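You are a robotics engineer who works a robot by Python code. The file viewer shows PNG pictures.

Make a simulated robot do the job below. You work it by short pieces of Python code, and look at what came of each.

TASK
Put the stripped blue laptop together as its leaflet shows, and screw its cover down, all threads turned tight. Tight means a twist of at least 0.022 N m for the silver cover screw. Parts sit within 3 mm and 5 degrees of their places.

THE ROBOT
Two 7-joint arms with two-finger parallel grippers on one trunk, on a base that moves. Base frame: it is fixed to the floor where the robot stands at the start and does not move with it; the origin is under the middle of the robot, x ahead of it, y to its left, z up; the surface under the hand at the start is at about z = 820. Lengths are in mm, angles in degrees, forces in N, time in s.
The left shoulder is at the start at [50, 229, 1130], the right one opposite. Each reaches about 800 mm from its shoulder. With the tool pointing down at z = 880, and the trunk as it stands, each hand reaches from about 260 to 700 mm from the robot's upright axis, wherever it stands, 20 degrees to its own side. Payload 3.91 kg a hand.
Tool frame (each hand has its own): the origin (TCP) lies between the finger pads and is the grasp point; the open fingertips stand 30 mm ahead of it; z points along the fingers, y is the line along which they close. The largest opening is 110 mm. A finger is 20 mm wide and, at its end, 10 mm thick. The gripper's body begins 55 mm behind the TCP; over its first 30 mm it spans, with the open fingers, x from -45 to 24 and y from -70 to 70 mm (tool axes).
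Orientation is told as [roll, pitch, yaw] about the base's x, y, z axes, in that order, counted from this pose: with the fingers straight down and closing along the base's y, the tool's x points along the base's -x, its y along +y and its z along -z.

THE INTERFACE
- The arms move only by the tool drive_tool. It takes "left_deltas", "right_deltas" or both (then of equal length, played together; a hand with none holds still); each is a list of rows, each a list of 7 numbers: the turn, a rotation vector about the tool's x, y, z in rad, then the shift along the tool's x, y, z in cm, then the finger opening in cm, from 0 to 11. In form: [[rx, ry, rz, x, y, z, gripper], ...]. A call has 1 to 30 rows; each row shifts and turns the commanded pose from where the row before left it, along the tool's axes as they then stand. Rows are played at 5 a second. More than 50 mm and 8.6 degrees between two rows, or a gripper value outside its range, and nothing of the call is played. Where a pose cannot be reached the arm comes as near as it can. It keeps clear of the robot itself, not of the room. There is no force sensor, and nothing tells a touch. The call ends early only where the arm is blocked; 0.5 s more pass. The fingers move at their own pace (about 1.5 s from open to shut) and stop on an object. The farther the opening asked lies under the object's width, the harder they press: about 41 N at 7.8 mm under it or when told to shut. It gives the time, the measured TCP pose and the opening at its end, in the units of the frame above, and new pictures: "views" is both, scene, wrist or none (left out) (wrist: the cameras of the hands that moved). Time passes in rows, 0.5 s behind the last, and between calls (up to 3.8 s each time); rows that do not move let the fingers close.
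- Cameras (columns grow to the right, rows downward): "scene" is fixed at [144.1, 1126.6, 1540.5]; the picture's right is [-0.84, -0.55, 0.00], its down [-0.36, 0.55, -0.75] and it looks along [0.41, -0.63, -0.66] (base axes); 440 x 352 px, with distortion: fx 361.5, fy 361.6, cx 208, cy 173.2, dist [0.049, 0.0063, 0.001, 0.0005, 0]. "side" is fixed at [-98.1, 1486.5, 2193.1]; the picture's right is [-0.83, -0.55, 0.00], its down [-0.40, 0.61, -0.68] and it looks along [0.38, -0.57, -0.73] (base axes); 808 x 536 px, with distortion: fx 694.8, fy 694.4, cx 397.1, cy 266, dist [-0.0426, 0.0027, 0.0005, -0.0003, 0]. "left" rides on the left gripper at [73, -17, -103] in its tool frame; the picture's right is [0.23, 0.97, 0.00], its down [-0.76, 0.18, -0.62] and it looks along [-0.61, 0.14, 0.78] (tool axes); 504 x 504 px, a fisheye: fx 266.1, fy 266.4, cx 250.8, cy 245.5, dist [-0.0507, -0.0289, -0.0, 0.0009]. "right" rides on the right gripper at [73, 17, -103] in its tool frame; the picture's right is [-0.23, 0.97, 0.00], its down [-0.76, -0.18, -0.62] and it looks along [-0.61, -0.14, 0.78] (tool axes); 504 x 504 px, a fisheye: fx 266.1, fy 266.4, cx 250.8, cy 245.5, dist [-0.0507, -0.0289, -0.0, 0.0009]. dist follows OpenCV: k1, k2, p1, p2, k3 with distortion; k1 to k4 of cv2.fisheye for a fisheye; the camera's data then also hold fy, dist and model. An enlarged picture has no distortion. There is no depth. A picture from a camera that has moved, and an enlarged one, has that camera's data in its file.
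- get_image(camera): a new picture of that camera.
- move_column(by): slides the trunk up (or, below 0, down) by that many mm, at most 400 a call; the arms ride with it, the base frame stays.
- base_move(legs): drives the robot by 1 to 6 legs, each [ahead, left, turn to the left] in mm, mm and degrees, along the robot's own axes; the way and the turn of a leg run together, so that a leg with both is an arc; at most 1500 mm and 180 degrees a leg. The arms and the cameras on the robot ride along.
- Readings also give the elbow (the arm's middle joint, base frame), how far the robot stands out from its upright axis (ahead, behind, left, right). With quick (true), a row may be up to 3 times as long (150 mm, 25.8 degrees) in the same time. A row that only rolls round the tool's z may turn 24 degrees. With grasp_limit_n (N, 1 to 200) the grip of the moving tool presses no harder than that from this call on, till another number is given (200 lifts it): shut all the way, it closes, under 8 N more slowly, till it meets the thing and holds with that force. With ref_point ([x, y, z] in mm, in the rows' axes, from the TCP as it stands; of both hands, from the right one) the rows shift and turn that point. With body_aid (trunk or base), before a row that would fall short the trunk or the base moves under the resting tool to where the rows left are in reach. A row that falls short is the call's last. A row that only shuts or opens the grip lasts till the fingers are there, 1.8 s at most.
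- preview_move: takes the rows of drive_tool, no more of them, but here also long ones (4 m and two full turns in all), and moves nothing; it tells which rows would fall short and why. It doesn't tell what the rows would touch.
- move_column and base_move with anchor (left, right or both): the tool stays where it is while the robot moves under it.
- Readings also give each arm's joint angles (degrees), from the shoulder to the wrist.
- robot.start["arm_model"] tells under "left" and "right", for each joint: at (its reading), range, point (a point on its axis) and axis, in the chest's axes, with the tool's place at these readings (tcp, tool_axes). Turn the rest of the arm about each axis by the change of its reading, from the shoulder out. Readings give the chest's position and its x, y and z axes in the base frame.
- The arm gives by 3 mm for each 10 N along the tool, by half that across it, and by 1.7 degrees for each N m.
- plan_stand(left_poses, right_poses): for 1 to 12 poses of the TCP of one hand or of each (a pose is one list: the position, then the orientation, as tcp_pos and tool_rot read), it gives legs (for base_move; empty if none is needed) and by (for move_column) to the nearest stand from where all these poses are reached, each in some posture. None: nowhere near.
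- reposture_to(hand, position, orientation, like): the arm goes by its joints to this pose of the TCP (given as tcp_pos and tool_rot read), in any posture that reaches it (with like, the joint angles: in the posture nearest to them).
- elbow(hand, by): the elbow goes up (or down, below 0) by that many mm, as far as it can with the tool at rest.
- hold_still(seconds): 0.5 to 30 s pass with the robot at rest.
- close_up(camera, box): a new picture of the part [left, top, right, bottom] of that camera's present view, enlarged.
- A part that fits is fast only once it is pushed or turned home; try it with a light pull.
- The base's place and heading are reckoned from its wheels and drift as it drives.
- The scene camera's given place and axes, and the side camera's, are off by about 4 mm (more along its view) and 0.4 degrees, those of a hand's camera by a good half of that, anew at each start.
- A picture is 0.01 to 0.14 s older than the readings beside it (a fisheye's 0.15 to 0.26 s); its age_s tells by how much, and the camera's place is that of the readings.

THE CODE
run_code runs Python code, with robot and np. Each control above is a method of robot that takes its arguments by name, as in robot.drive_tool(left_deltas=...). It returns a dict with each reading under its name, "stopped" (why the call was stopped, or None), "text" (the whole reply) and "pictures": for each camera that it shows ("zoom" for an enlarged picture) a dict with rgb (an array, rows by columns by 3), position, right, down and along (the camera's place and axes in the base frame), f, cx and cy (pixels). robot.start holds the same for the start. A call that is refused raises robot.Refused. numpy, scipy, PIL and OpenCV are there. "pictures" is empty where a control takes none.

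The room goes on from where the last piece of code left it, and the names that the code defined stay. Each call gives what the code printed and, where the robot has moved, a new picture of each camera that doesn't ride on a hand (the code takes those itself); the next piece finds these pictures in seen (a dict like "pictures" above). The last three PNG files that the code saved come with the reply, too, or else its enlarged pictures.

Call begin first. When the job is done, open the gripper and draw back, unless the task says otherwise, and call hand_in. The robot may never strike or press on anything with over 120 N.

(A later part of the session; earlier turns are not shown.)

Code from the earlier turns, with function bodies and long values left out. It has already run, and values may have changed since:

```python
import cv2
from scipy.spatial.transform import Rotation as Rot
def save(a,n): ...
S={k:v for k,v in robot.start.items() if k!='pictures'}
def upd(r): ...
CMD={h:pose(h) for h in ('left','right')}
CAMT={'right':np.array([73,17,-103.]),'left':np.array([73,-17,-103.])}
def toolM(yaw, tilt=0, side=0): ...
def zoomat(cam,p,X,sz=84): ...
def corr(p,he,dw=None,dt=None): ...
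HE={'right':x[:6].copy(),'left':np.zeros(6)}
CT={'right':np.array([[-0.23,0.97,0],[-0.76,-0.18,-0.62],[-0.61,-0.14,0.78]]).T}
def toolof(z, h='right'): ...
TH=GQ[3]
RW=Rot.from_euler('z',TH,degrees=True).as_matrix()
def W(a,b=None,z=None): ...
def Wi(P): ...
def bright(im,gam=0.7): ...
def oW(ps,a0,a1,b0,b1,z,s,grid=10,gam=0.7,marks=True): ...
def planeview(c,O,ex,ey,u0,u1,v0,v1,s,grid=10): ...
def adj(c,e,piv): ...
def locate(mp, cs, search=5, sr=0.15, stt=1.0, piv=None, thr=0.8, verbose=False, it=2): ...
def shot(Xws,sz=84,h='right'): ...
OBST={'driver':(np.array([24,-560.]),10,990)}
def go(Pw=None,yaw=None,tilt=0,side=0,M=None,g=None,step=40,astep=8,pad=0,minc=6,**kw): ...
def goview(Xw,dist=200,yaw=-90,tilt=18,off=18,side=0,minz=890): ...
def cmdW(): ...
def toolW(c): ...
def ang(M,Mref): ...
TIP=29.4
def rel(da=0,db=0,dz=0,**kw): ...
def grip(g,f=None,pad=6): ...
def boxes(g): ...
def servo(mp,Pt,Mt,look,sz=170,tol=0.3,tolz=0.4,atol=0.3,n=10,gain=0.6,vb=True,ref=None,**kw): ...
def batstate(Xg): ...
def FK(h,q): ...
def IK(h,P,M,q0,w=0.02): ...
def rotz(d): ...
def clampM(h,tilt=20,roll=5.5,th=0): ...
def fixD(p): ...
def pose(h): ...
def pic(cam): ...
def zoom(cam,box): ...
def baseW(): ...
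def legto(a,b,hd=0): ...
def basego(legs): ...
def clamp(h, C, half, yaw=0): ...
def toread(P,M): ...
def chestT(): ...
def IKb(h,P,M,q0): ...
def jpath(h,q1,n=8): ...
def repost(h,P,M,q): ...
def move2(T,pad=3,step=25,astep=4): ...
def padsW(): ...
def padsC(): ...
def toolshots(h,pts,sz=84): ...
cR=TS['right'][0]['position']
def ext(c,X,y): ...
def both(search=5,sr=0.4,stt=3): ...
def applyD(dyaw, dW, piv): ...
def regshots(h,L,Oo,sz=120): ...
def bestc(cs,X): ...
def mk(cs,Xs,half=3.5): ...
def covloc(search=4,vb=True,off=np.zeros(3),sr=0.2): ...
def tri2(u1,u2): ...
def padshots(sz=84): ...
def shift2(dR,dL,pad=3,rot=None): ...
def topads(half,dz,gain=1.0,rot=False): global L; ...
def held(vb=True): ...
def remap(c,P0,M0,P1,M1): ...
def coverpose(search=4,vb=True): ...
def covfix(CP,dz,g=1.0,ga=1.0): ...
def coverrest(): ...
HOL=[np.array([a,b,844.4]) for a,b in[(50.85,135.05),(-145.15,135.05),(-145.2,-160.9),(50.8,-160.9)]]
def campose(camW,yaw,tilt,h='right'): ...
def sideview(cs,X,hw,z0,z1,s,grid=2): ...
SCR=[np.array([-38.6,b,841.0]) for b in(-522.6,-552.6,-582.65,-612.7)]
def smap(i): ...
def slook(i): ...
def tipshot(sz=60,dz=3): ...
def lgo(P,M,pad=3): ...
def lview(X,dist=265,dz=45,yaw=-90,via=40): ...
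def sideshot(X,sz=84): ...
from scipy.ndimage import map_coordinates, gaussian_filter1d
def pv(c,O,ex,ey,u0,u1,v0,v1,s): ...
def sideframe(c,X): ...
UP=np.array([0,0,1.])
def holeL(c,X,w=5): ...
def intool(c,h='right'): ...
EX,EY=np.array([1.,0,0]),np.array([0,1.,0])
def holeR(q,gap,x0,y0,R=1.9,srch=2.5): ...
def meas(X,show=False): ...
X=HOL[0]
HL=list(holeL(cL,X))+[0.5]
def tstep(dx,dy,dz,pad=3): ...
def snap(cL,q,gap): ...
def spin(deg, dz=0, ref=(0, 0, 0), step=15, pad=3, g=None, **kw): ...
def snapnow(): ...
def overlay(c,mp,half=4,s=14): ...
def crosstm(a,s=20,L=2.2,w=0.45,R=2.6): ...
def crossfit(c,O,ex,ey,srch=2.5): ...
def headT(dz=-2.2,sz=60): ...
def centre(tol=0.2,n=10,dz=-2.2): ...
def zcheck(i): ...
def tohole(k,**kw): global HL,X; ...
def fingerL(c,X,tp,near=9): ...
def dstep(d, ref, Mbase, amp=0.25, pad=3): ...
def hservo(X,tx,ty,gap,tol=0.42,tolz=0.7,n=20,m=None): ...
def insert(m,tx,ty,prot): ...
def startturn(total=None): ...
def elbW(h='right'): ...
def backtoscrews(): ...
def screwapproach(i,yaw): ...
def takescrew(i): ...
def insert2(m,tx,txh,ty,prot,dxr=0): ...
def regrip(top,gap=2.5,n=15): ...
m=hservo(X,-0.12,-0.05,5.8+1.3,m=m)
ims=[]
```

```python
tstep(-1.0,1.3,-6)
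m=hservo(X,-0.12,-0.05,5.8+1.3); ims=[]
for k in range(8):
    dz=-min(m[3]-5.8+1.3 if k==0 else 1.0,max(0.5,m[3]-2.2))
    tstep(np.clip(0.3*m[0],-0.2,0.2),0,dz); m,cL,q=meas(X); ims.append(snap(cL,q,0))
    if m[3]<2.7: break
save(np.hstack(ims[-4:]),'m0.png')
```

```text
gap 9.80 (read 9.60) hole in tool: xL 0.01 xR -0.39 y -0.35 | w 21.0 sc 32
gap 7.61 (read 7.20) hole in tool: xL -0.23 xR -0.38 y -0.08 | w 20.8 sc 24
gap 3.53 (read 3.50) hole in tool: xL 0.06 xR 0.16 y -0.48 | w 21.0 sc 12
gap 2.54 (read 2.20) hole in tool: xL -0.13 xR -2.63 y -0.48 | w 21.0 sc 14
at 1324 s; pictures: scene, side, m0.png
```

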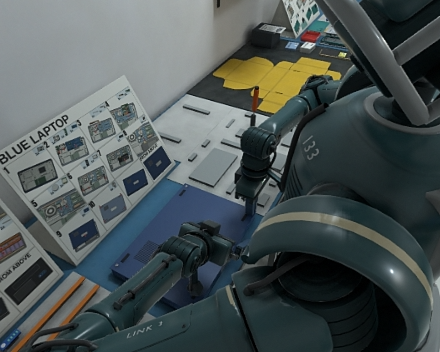

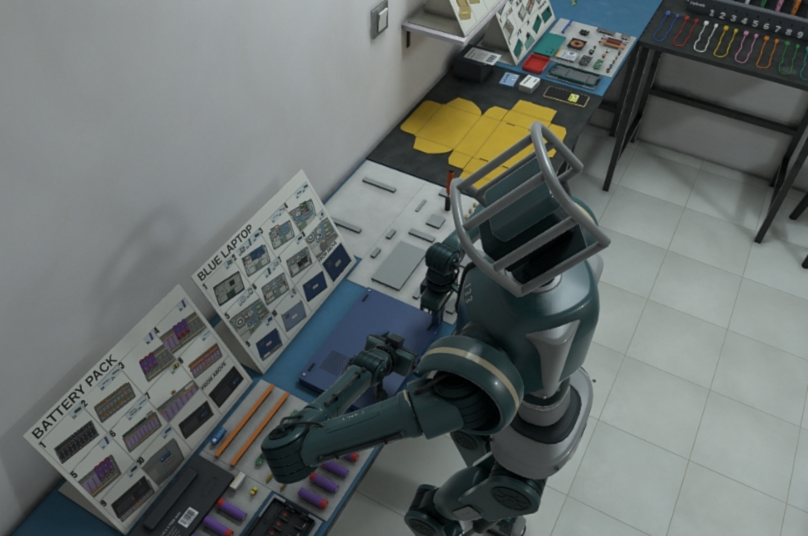

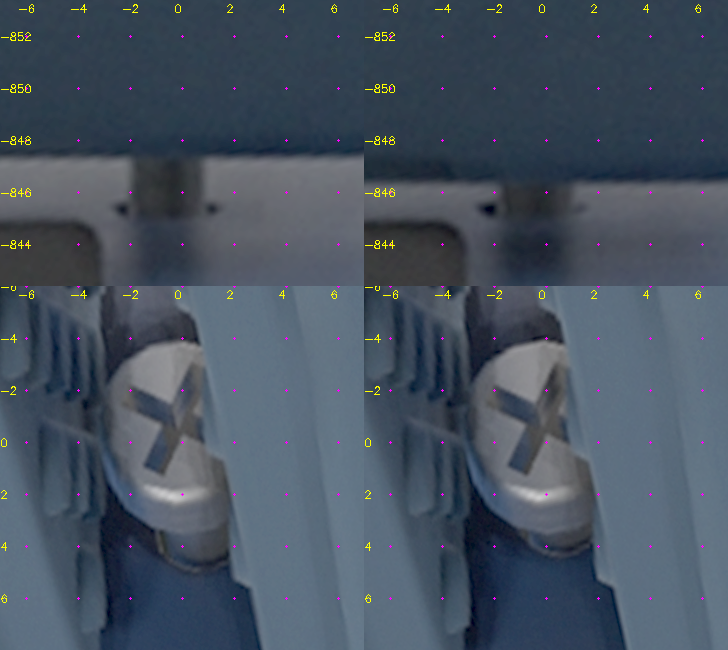

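```python
grip(12,10,3); ims=[snapnow()]
tstep(0,0,7); ims.append(snapnow())
save(np.hstack(ims),'m.png')
```

```text
at 1326 s; pictures: scene, side, m.png
```

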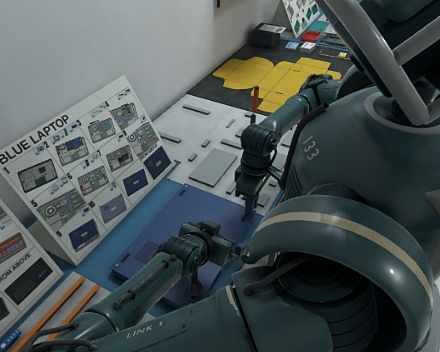

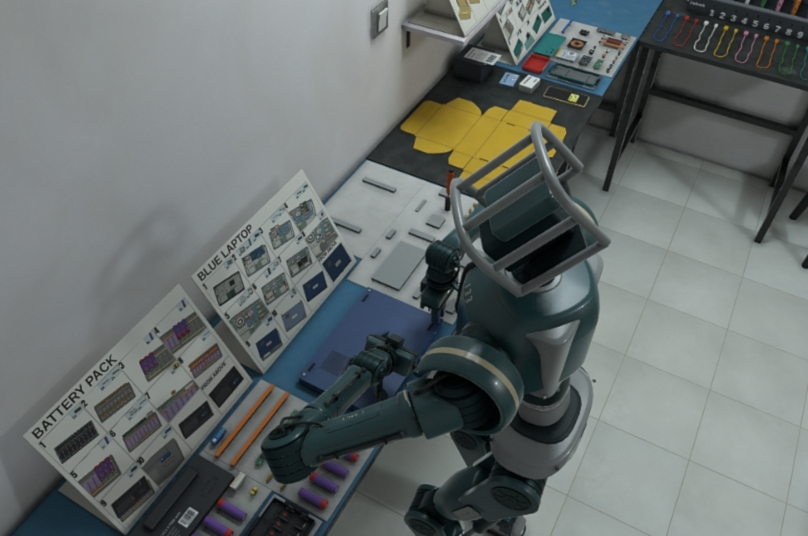

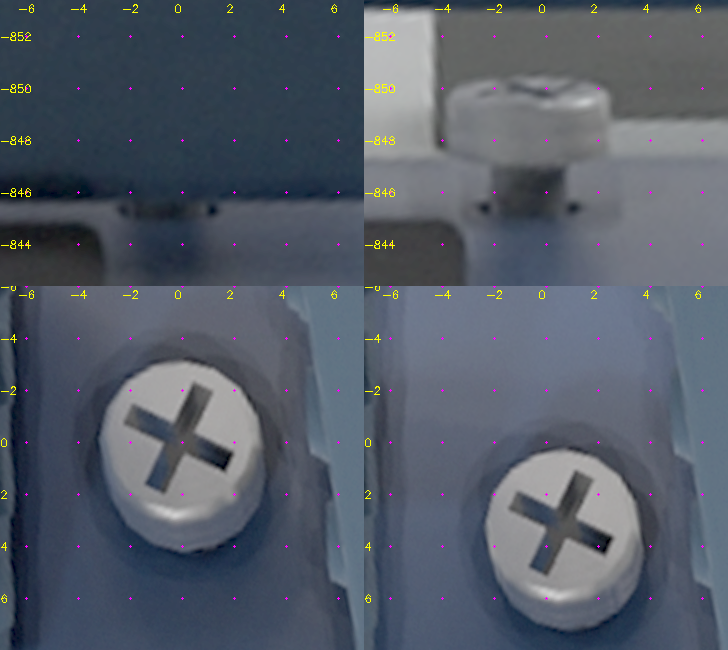

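```python
print(elbW())
h=regrip(4.55); print(grip(0,10,5)); startturn(240); print(elbW())
```

```text
[-196. -455. 1057.]
gap 9.47 xL -0.52 head [-0.83 -0.33 64.58  0.95]
gap 2.97 xL -0.03 head [-0.25 -0.07 64.68  0.94]
5.2
turned 240 [32.9, 44.6, -60.5, 136.8, -127.6, 105.6, 137.0]
[-228. -441. 1009.]
at 1337 s; pictures: scene, side, m.png
```

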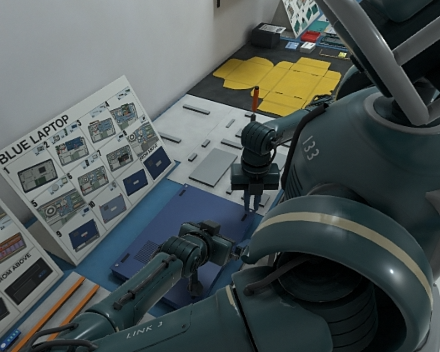

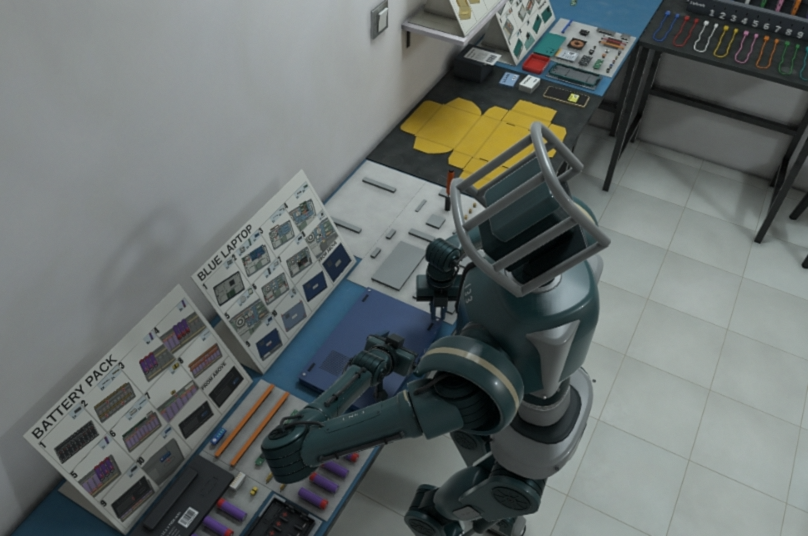

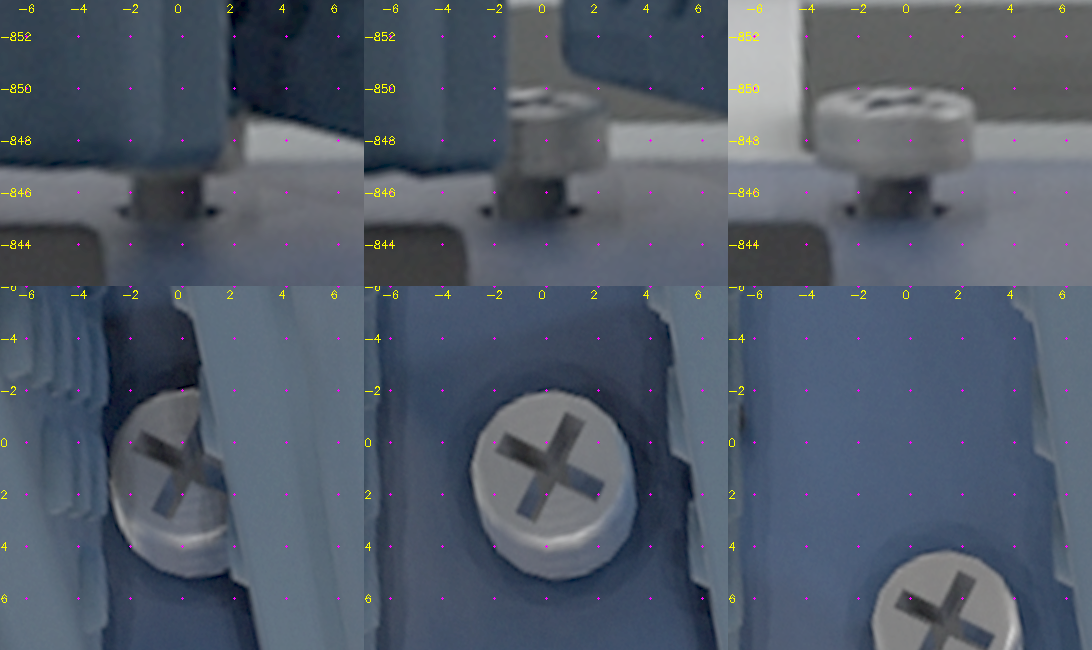

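```python
go(X+[0,0,TIP+70],step=25)
spin(-(S['right_joint angles'][6]-0),step=20,pad=0); print(S['right_joint angles'],elbW())
go([-60,-250,990],yaw=-110,g=110); print(S['right_joint angles'],elbW())
if elbW()[2]<1180: upd(robot.elbow(hand='right',by=float(1200-elbW()[2]))); CMD['right']=pose('right'); print(S['right_joint angles'],elbW())
go([-60,-420,1040],yaw=-150)
goview([23.5,-562.5,972],165,-180,0,0,minz=1000); upd(robot.hold_still(seconds=0.5)); print(S['right_joint angles'],elbW())
DV1=shot([[23.5,-562.5,960],[8,-500,833],[-38,-560,835],[-103,-500,833],[-103,-620,833]],84); print(Wi(DV1[0]['position']))
save(np.hstack([oW(DV1[0],10,38,-577,-548,z,20,grid=5) for z in(972,960)]),'top.png')
save(oW(DV1,-130,60,-650,-450,832.6,4,grid=10),'o.png')
```

```text
[65.1, 49.8, -81.5, 141.4, -108.2, 95.8, 3.8] [-163. -460. 1112.]
[70.8, 63.9, -71.8, 127.5, -95.9, 95.9, -7.5] [-215. -510. 1157.]
[88.1, 65.0, -92.8, 127.5, -93.3, 87.1, -6.9] [-211. -513. 1199.]
[86.6, 92.1, -83.9, 95.9, -89.5, 92.6, 4.3] [-352. -549. 1207.]
[  20.284 -563.146 1137.13 ]
at 1346 s; pictures: scene, side, top.png, o.png
```

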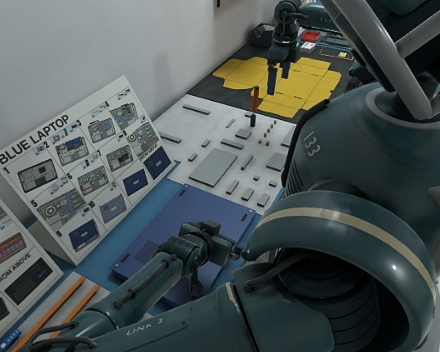

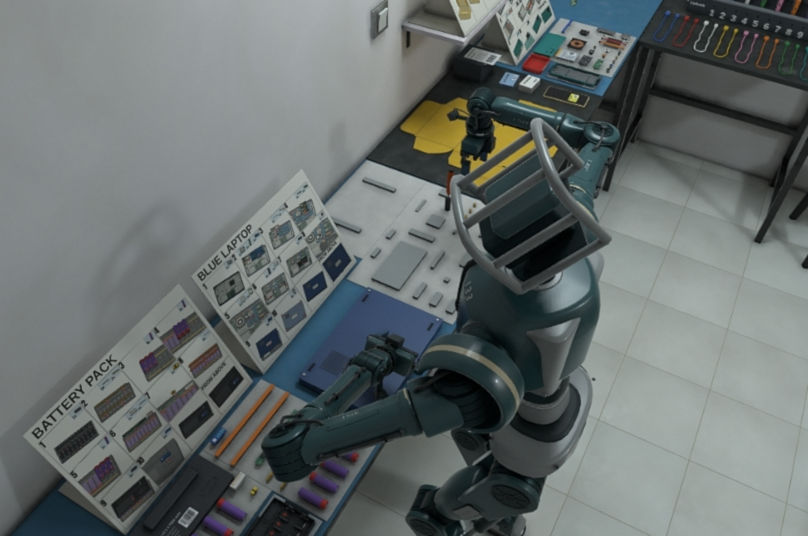

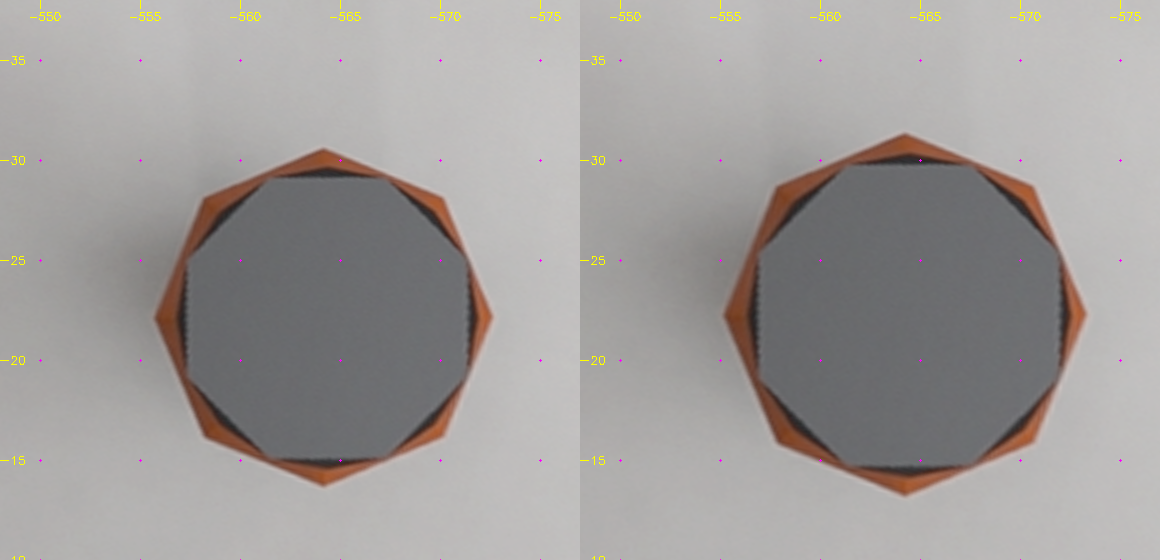

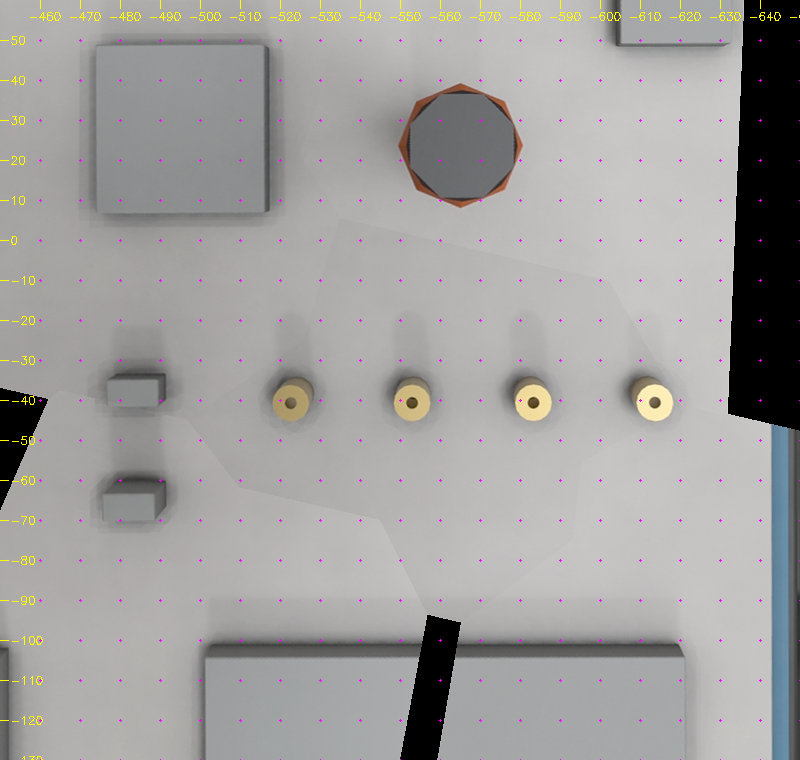

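```python
def ringfit(c,X,R,sign,srch=2.5,ch=None,arc=(0,360)):
    im,us,vs=pv(c,W(X),RW[:,0],RW[:,1],-R-srch-1,R+srch+1,-R-srch-1,R+srch+1,20); g=cv2.GaussianBlur(im.mean(2) if ch is None else im@np.array(ch,float),(0,0),1.5); o=R+srch+1
    xs=np.arange(-srch,srch,0.05); Xg,Yg=np.meshgrid(xs,xs); sc=0; th=np.radians(np.arange(arc[0],arc[1],8))
    for t in th:
        f=lambda r:map_coordinates(g,[(o+Yg+r*np.sin(t))*20,(o+Xg+r*np.cos(t))*20],order=1)
        sc=sc+sign*(f(R+0.2)-f(R-0.2))
    i,j=np.unravel_index(sc.argmax(),sc.shape); return np.array([X[0]+xs[j],X[1]+xs[i],X[2]]),sc.max()/len(th)
HLD=[s-[0,0,5.4] for s in SCR]
ob=np.array([ringfit(DV1[2],h,1.5,1)[0] for h in HLD]); print((ob-HLD).round(2))
e=np.r_[0,0,0,-RW@(ob-HLD).mean(0)]; DV1c=[adj(c,e,DV1[0]['position']) for c in DV1]
MH=mk(DV1c,HLD,4.8)+mk(DV1c,[[a,b,832.6] for a,b in[(8.2,-474.3),(8.2,-516.7),(50.2,-474.3),(50.2,-516.7),(-102.8,-500.7),(-102.8,-620.6),(50.3,-603.8)]],3)
DTOP=np.array([22.15,-564.3,972])+RW.T@e[3:]; print(DTOP,len(MH))
OB0=OBST.pop('driver')
MD=Rot.from_rotvec(np.radians(0.65)*RW[:,0]).as_matrix()@toolM(-112.5+TH)
def daxis(z): return DTOP+(972-z)*np.array([0,np.tan(np.radians(0.65)),-1])
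go(daxis(1030),M=MD,g=45); go(daxis(1012),pad=3)
DL=[[-38,-560,835],[25,-500,833],[-103,-500,833],[50,-604,833]]
cs=shot(DL+[daxis(965)],100); c,n,e=locate(MH,cs,search=4,thr=0.6,verbose=True); P,M=toolW(c[0]); print(P-daxis(1012),ang(M,MD))
save(overlay(c,MH),'ov.png'); save(oW(c[-1],10,38,-577,-548,972,20,grid=5),'top.png')
save(cv2.resize(bright(pic('right')['rgb']),None,fx=1.6,fy=1.6),'full.png')
```

```text
[[-1.45 -0.4   0.  ]
 [-1.4  -0.4   0.  ]
 [-1.4  -0.4   0.  ]
 [-1.35 -0.4   0.  ]]
[  23.55 -563.9   972.  ] 11
locate n 8 of 11 med 0.041 e [-0.01  0.    0.06  0.26  0.04  0.38]
[-2.543 -1.427 -0.46 ] [0.17  0.027 0.128]
at 1351 s; pictures: scene, side, ov.png, top.png, full.png
```

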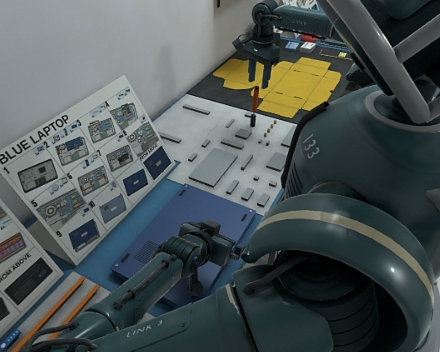

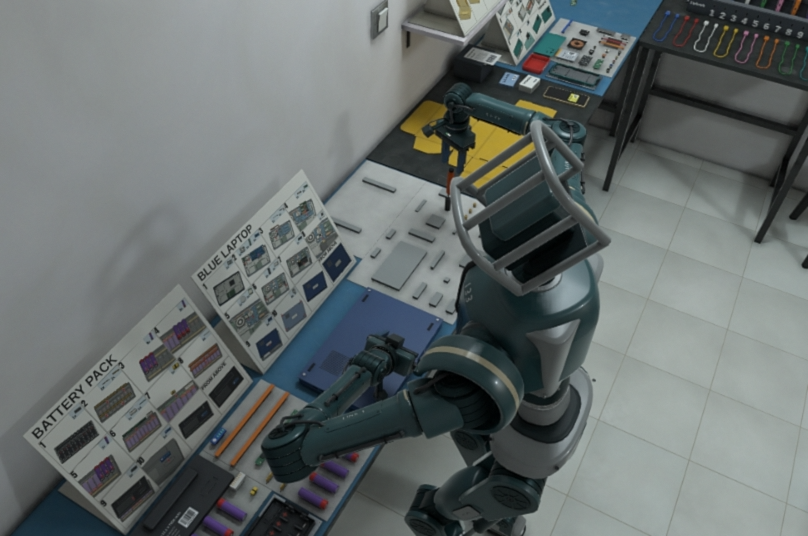

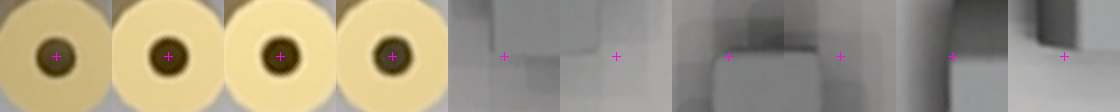

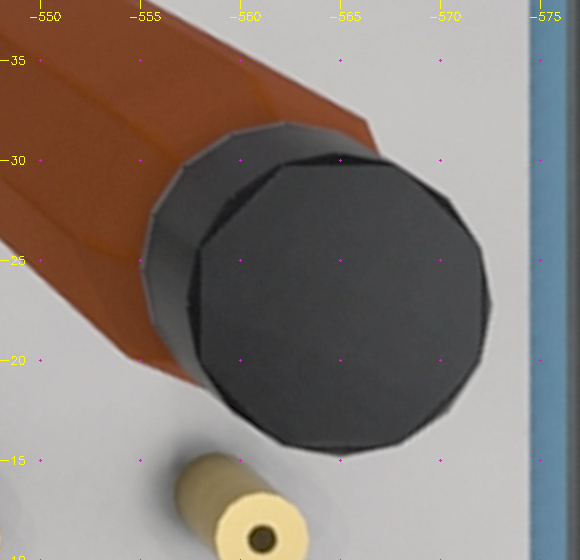

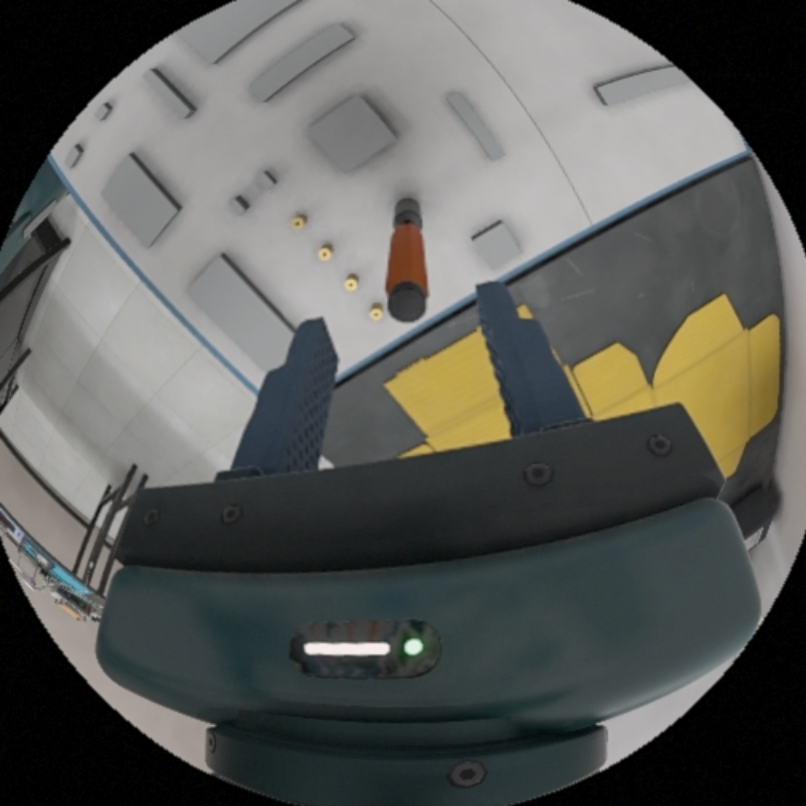

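```python
rel(2.5,1.4,0,pad=0)
go(cmdW()+daxis(934)-daxis(1012),step=15,pad=3)
DL=[[-38,-545,835],[25,-500,833],[-103,-500,833],[50,-604,833]]
P,M,cs=servo(MH,daxis(934),MD,DL,110,tol=0.3,tolz=0.8,atol=0.25,ref=(0,0,0),thr=0.6,n=12)
save(cv2.resize(bright(pic('right')['rgb']),None,fx=1.6,fy=1.6),'full.png')
def drvview(zs=(-30,10,50,90),sz=84):
    p=pic('right'); P,M=toolof(corr(p,HE['right'])); return [intool(corr(zoomat('right',p,P+M@[0,0,z],sz),HE['right'])) for z in zs]
cR=CAMT['right']+CT['right']@HE['right'][3:]; nR=np.array([cR[0],cR[1],0]); nR/=np.linalg.norm(nR); eR_=np.array([-nR[1],nR[0],0])
q=drvview(); save(planeview(q,np.zeros(3),eR_,UP,-25,25,-45,115,6,5),'drv.png')
```

```text
Traceback (most recent call last):
  File "code183", line 5, in <module>
    P,M,cs=servo(MH,daxis(934),MD,DL,110,tol=0.3,tolz=0.8,atol=0.25,ref=(0,0,0),thr=0.6,n=12)
           ~~~~~^^^^^^^^^^^^^^^^^^^^^^^^^^^^^^^^^^^^^^^^^^^^^^^^^^^^^^^^^^^^^^^^^^^^^^^^^^^^^
  File "code73", line 8, in servo
    P,M,cs,k=where(mp,look,sz,**kw); d=Pt-(P+RW.T@M@ref); da=ang(Mt,M); log.append(str(d.round(1)))
             ~~~~~^^^^^^^^^^^^^^^^^
  File "code28", line 4, in where
    cs,n,e=locate(mp,shot(look,sz),**kw); assert n>=4,('few matches',n)
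                                                 ^^^^
AssertionError: ('few matches', 3)
at 1355 s; pictures: scene, side, 4559_zoom.png, 4560_zoom.png, 4561_zoom.png
```

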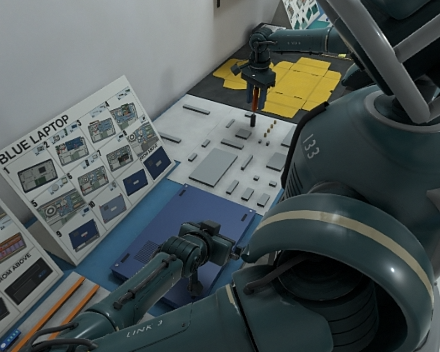

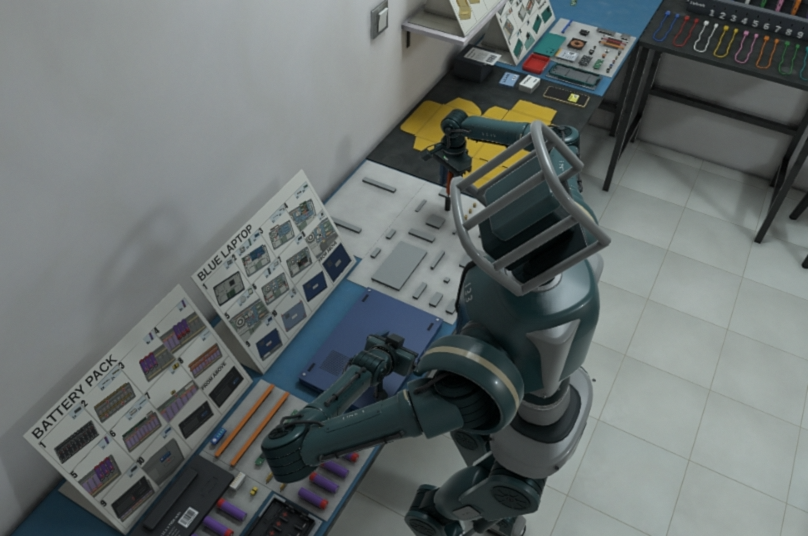

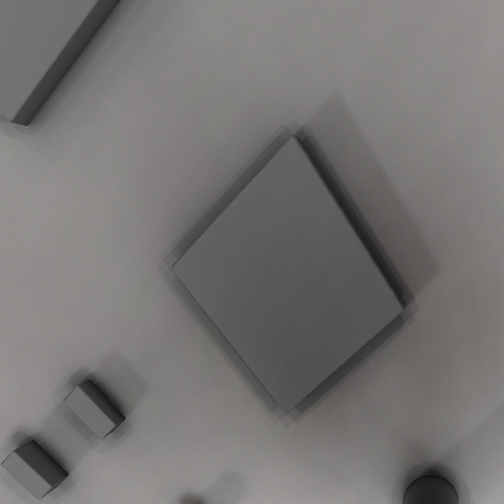

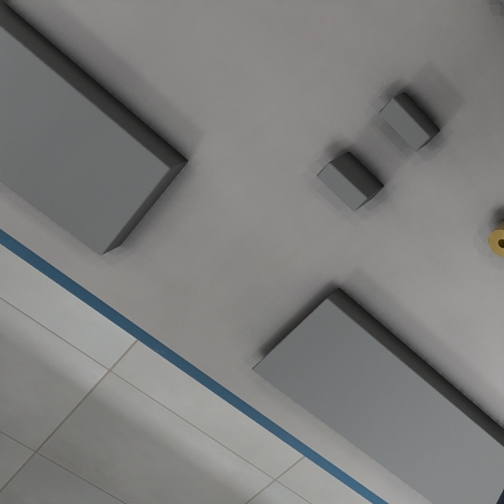

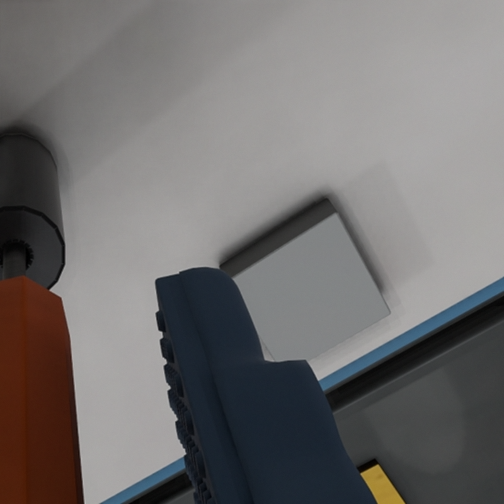

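```python
DL=[[-38,-545,835],[25,-500,833],[-103,-500,833],[50,-604,833],[-38,-595,835]]
cs=shot(DL,110); c,n,e=locate(MH,cs,search=4,thr=0.5,verbose=True); P,M=toolW(c[0]); print(P-daxis(934),ang(M,MD),Wi(pose('right')[0])-daxis(934))
save(overlay(c,MH),'ov.png'); DV2=c
def drvview(zs=(-30,10,50,90),sz=84):
    p=pic('right'); P,M=toolof(corr(p,HE['right'])); return [intool(corr(zoomat('right',p,P+M@[0,0,z],sz),HE['right'])) for z in zs]
cR=CAMT['right']+CT['right']@HE['right'][3:]; nR=np.array([cR[0],cR[1],0]); nR/=np.linalg.norm(nR); eR_=np.array([-nR[1],nR[0],0])
q=drvview(); save(np.hstack([planeview(q,np.zeros(3),eR_,UP,-25,25,-45,115,6,5),cv2.resize(bright(pic('right')['rgb']),(960,960))]),'drv.png')
```

```text
locate n 5 of 8 med 0.062 e [-0.01 -0.05  0.18  0.84  0.58  0.67]
[-0.455  0.202 -0.276] [ 0.168  0.019 -0.295] [-0.44   0.729 -0.1  ]
at 1355 s; pictures: ov.png, drv.png
```

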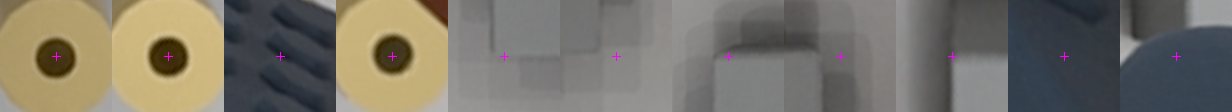

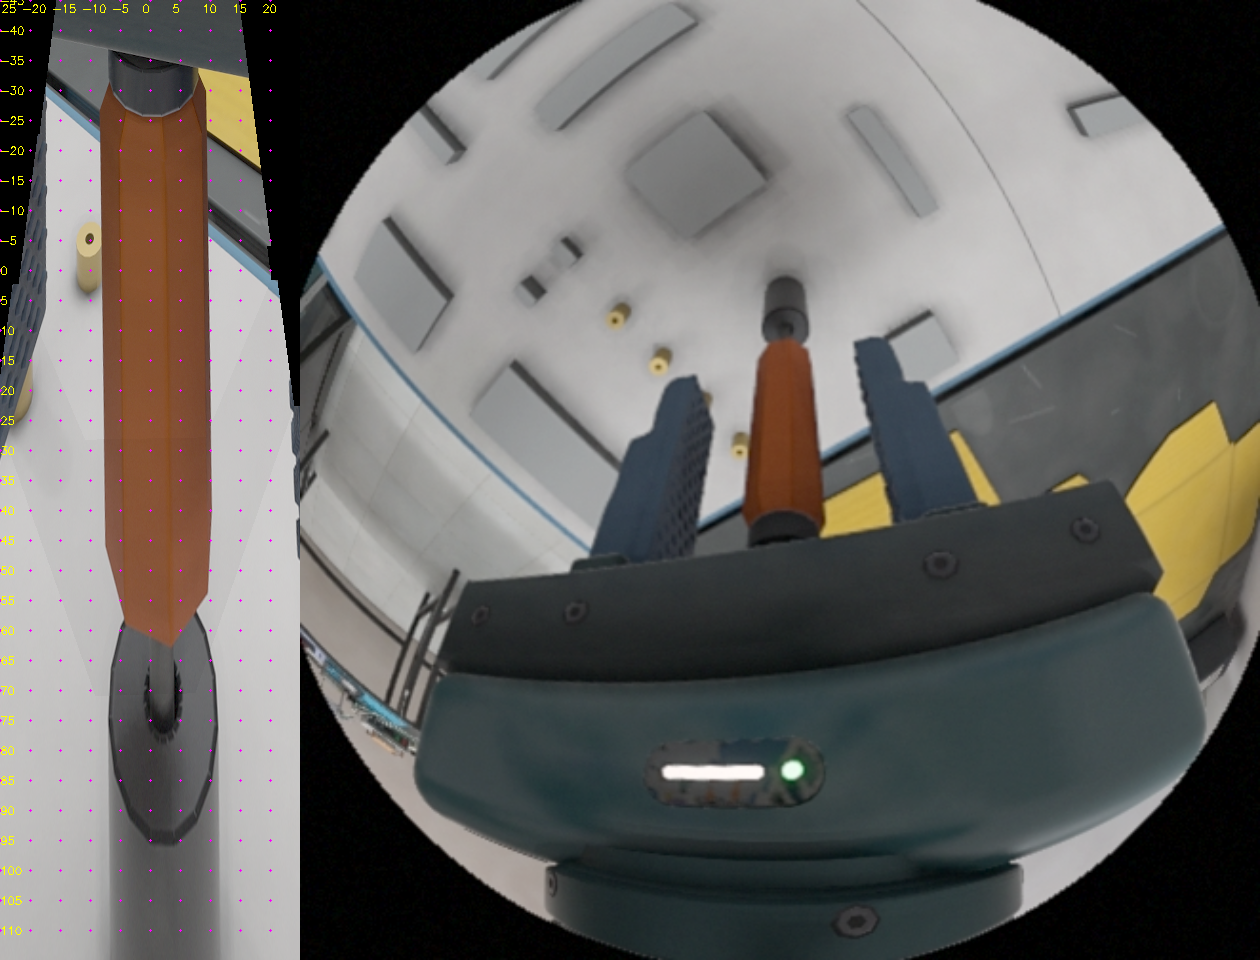

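```python
cs=shot([[24,-562,845]],60); cS=adj(cs[0],e,DV2[0]['position']-e[3:])
save(np.hstack([oW(cS,10,40,-577,-547,z,16,grid=5) for z in(823.5,865,866.5)]),'st.png')
save(oW(DV2,-50,70,-640,-460,832.6,6,grid=10),'o.png')
```

```text
at 1355 s; pictures: st.png, o.png
```

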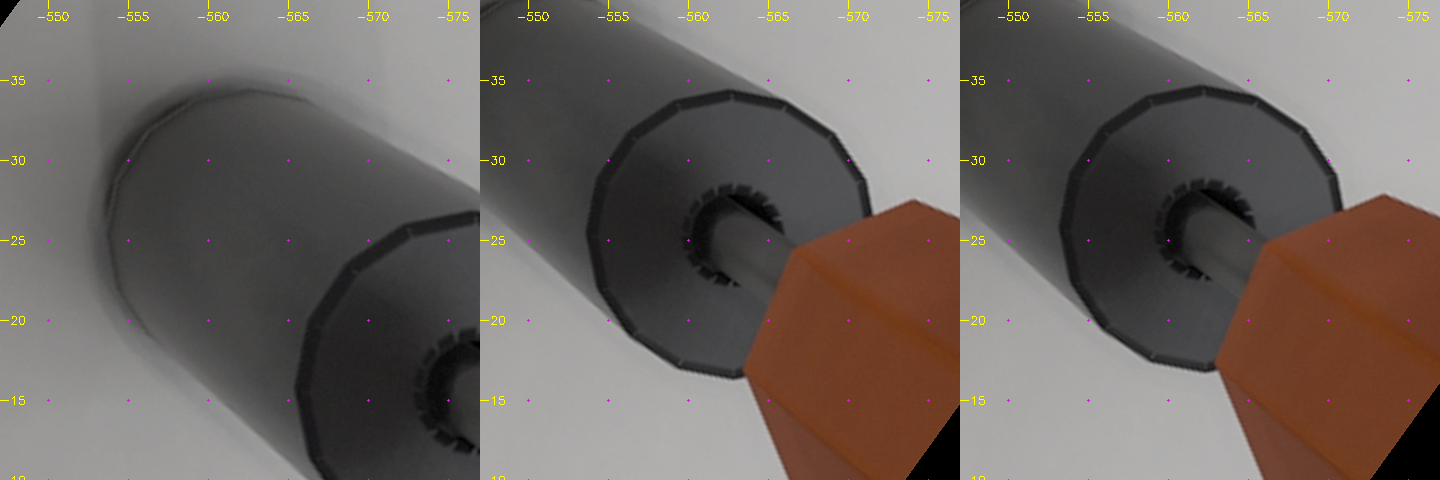

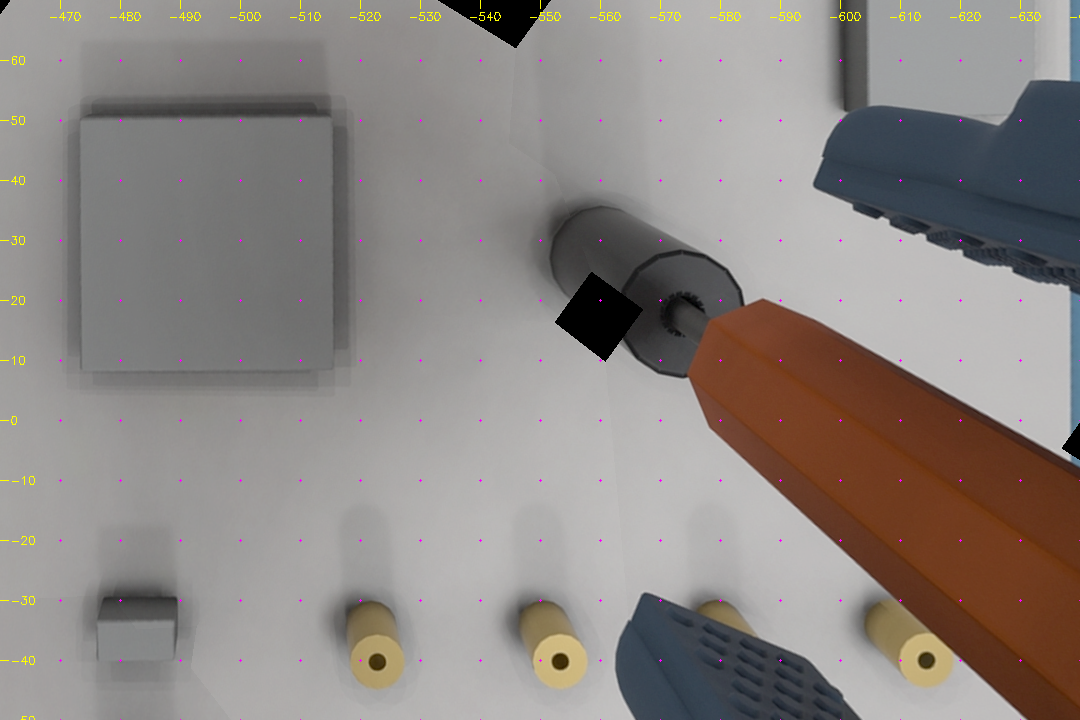

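```python
STAND=np.array([25.4,-562.65,865.0])
MH=mk(DV2,[HLD[0],HLD[1],HLD[3]],4.8)+mk(DV2,[[a,b,832.6] for a,b in[(8.3,-473.6),(8.3,-515.5),(50.5,-473.6),(50.5,-515.5),(-33.3,-476.4),(-33.3,-489.3),(-40,-476.4),(-40,-489.3),(-102.8,-500.7)]],3)
DL=[[-38,-545,835],[25,-500,833],[-103,-500,833],[-38,-595,835]]
MD=Rot.from_rotvec(np.radians(RW@[0.62,-0.88,0])).as_matrix()@toolM(-112.5+TH)
PD=np.array([24.2,-563.45,934.])
P,M,cs=servo(MH,PD,MD,DL,110,tol=0.35,tolz=0.8,atol=0.22,ref=(0,0,0),thr=0.6,n=12)
q=drvview(); a=planeview(q,np.zeros(3),eR_,UP,-25,25,-45,115,6,5)
grip(24,7,2); print(grip(0,7,8))
q=drvview(); b=planeview(q,np.zeros(3),eR_,UP,-25,25,-45,115,6,5); save(np.hstack([a,b]),'drv.png')
```

```text
servo 7 steps -> d [ 0.33 -0.01 -0.16] da [-0.18  0.05  0.01] n 18 
16.6
at 1366 s; pictures: scene, side, drv.png
```

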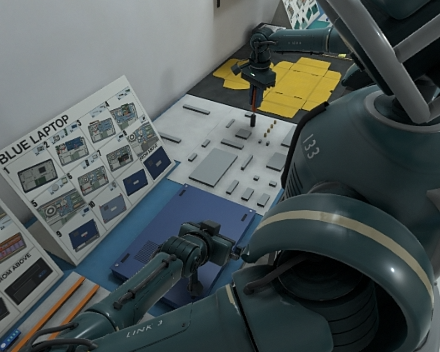

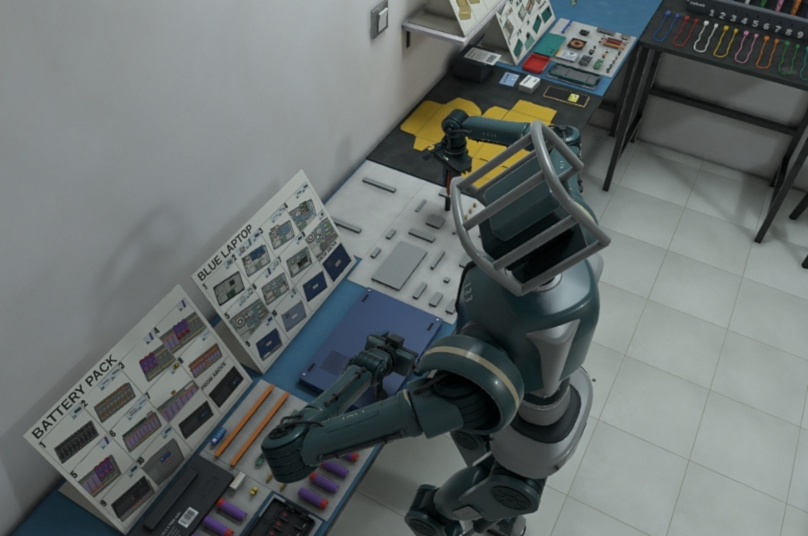

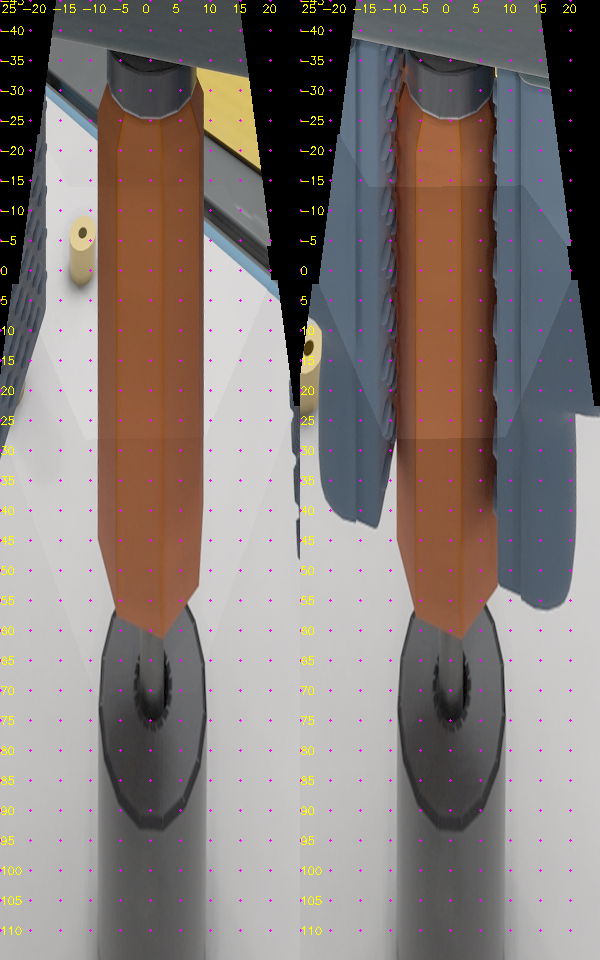

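```python
print(grip(0,25,3)); PGRIP=(cmdW().copy(),CMD['right'][1].copy())
ax=-RW.T@CMD['right'][1][:,2]
go(cmdW()+ax*8,step=4,pad=3); q=drvview(); a=planeview(q,np.zeros(3),eR_,UP,-25,25,-45,115,6,5)
go(cmdW()+ax*55,step=8,pad=3); print(S['right_opening'])
q=drvview(); b=planeview(q,np.zeros(3),eR_,UP,-25,25,-45,115,6,5); save(np.hstack([a,b]),'drv.png')
z=zoomat('scene',pic('scene'),W(24,-562,900),74); save(cv2.resize(bright(z['rgb']),None,fx=2,fy=2),'sc.png')
```

```text
16.2
16.2
at 1370 s; pictures: scene, side, drv.png, sc.png
```

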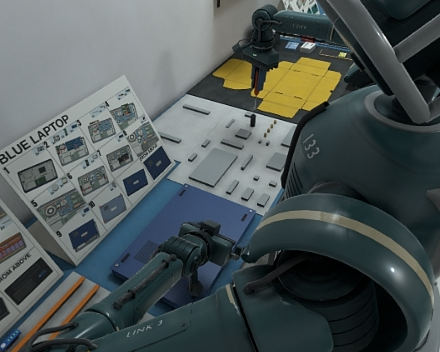

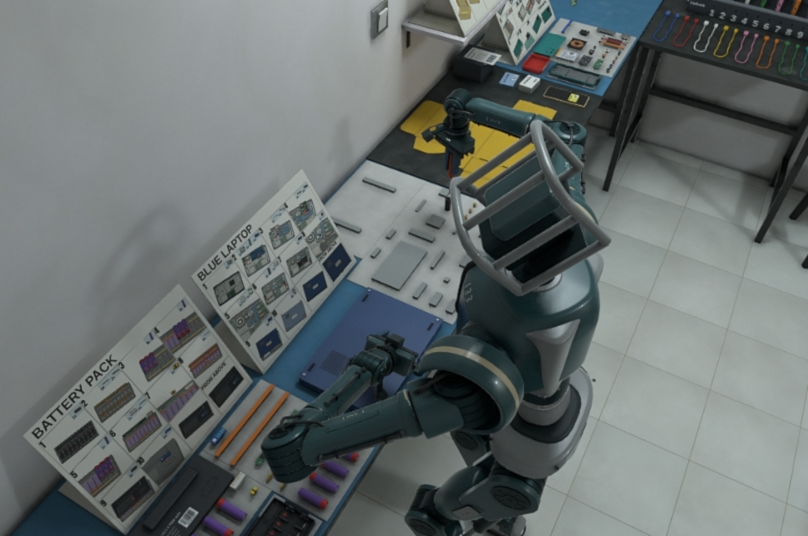

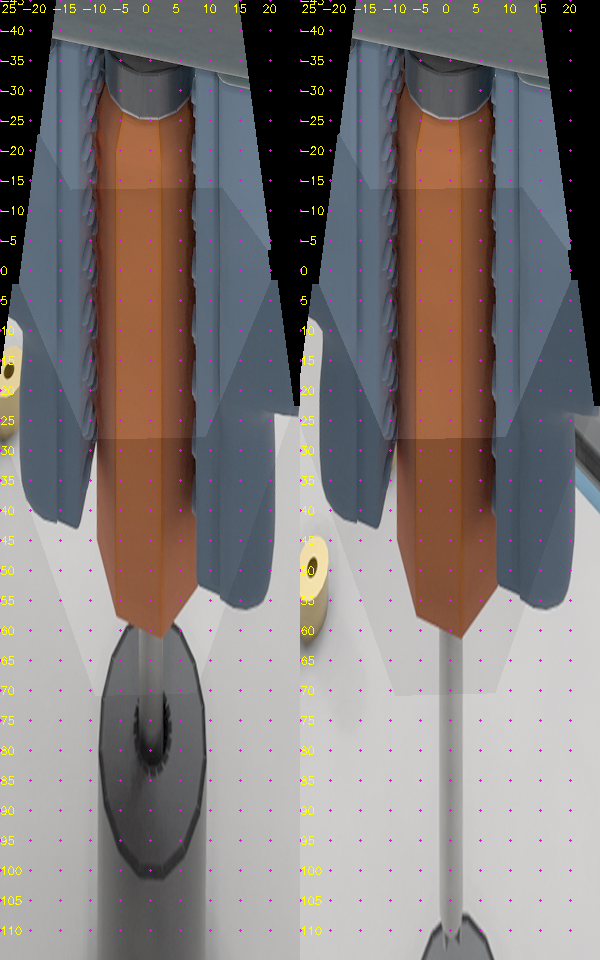

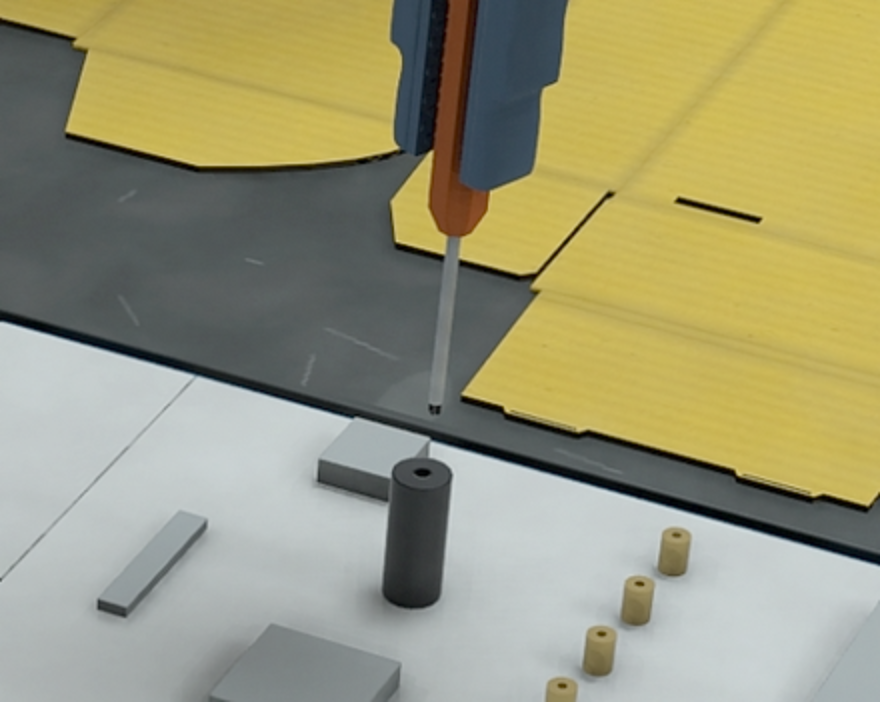

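```python
DT=np.array([0,0,109.])
go(cmdW()+[0,0,15]); go([-60,-400,1005],yaw=-112.5)
X=HOL[2]
go(X+[0,0,150],yaw=-22.5); go(X+[0,0,109+12],step=12,pad=3); print(S['right_joint angles'],elbW())
def bitview(hw=7,z0=-2,z1=20,s=30):
    cL=sideshot(X+[0,0,8]); q=intool(tipshot(50,DT[2]-TIP)); 
    return np.hstack([sideview(cL,X,hw,X[2]+z0,X[2]+z1,s),planeview(q,DT*[0,0,1],EY,EX,-7,7,-11,11,s,2)]),cL,q
a,cL,q=bitview(); spin(22.5); b,cL,q=bitview()
save(np.hstack([a,b]),'bit.png')
```

```text
[76.6, 50.2, -88.9, 142.4, -102.4, 91.1, -64.9] [-151. -462. 1154.]
at 1378 s; pictures: scene, side, bit.png
```

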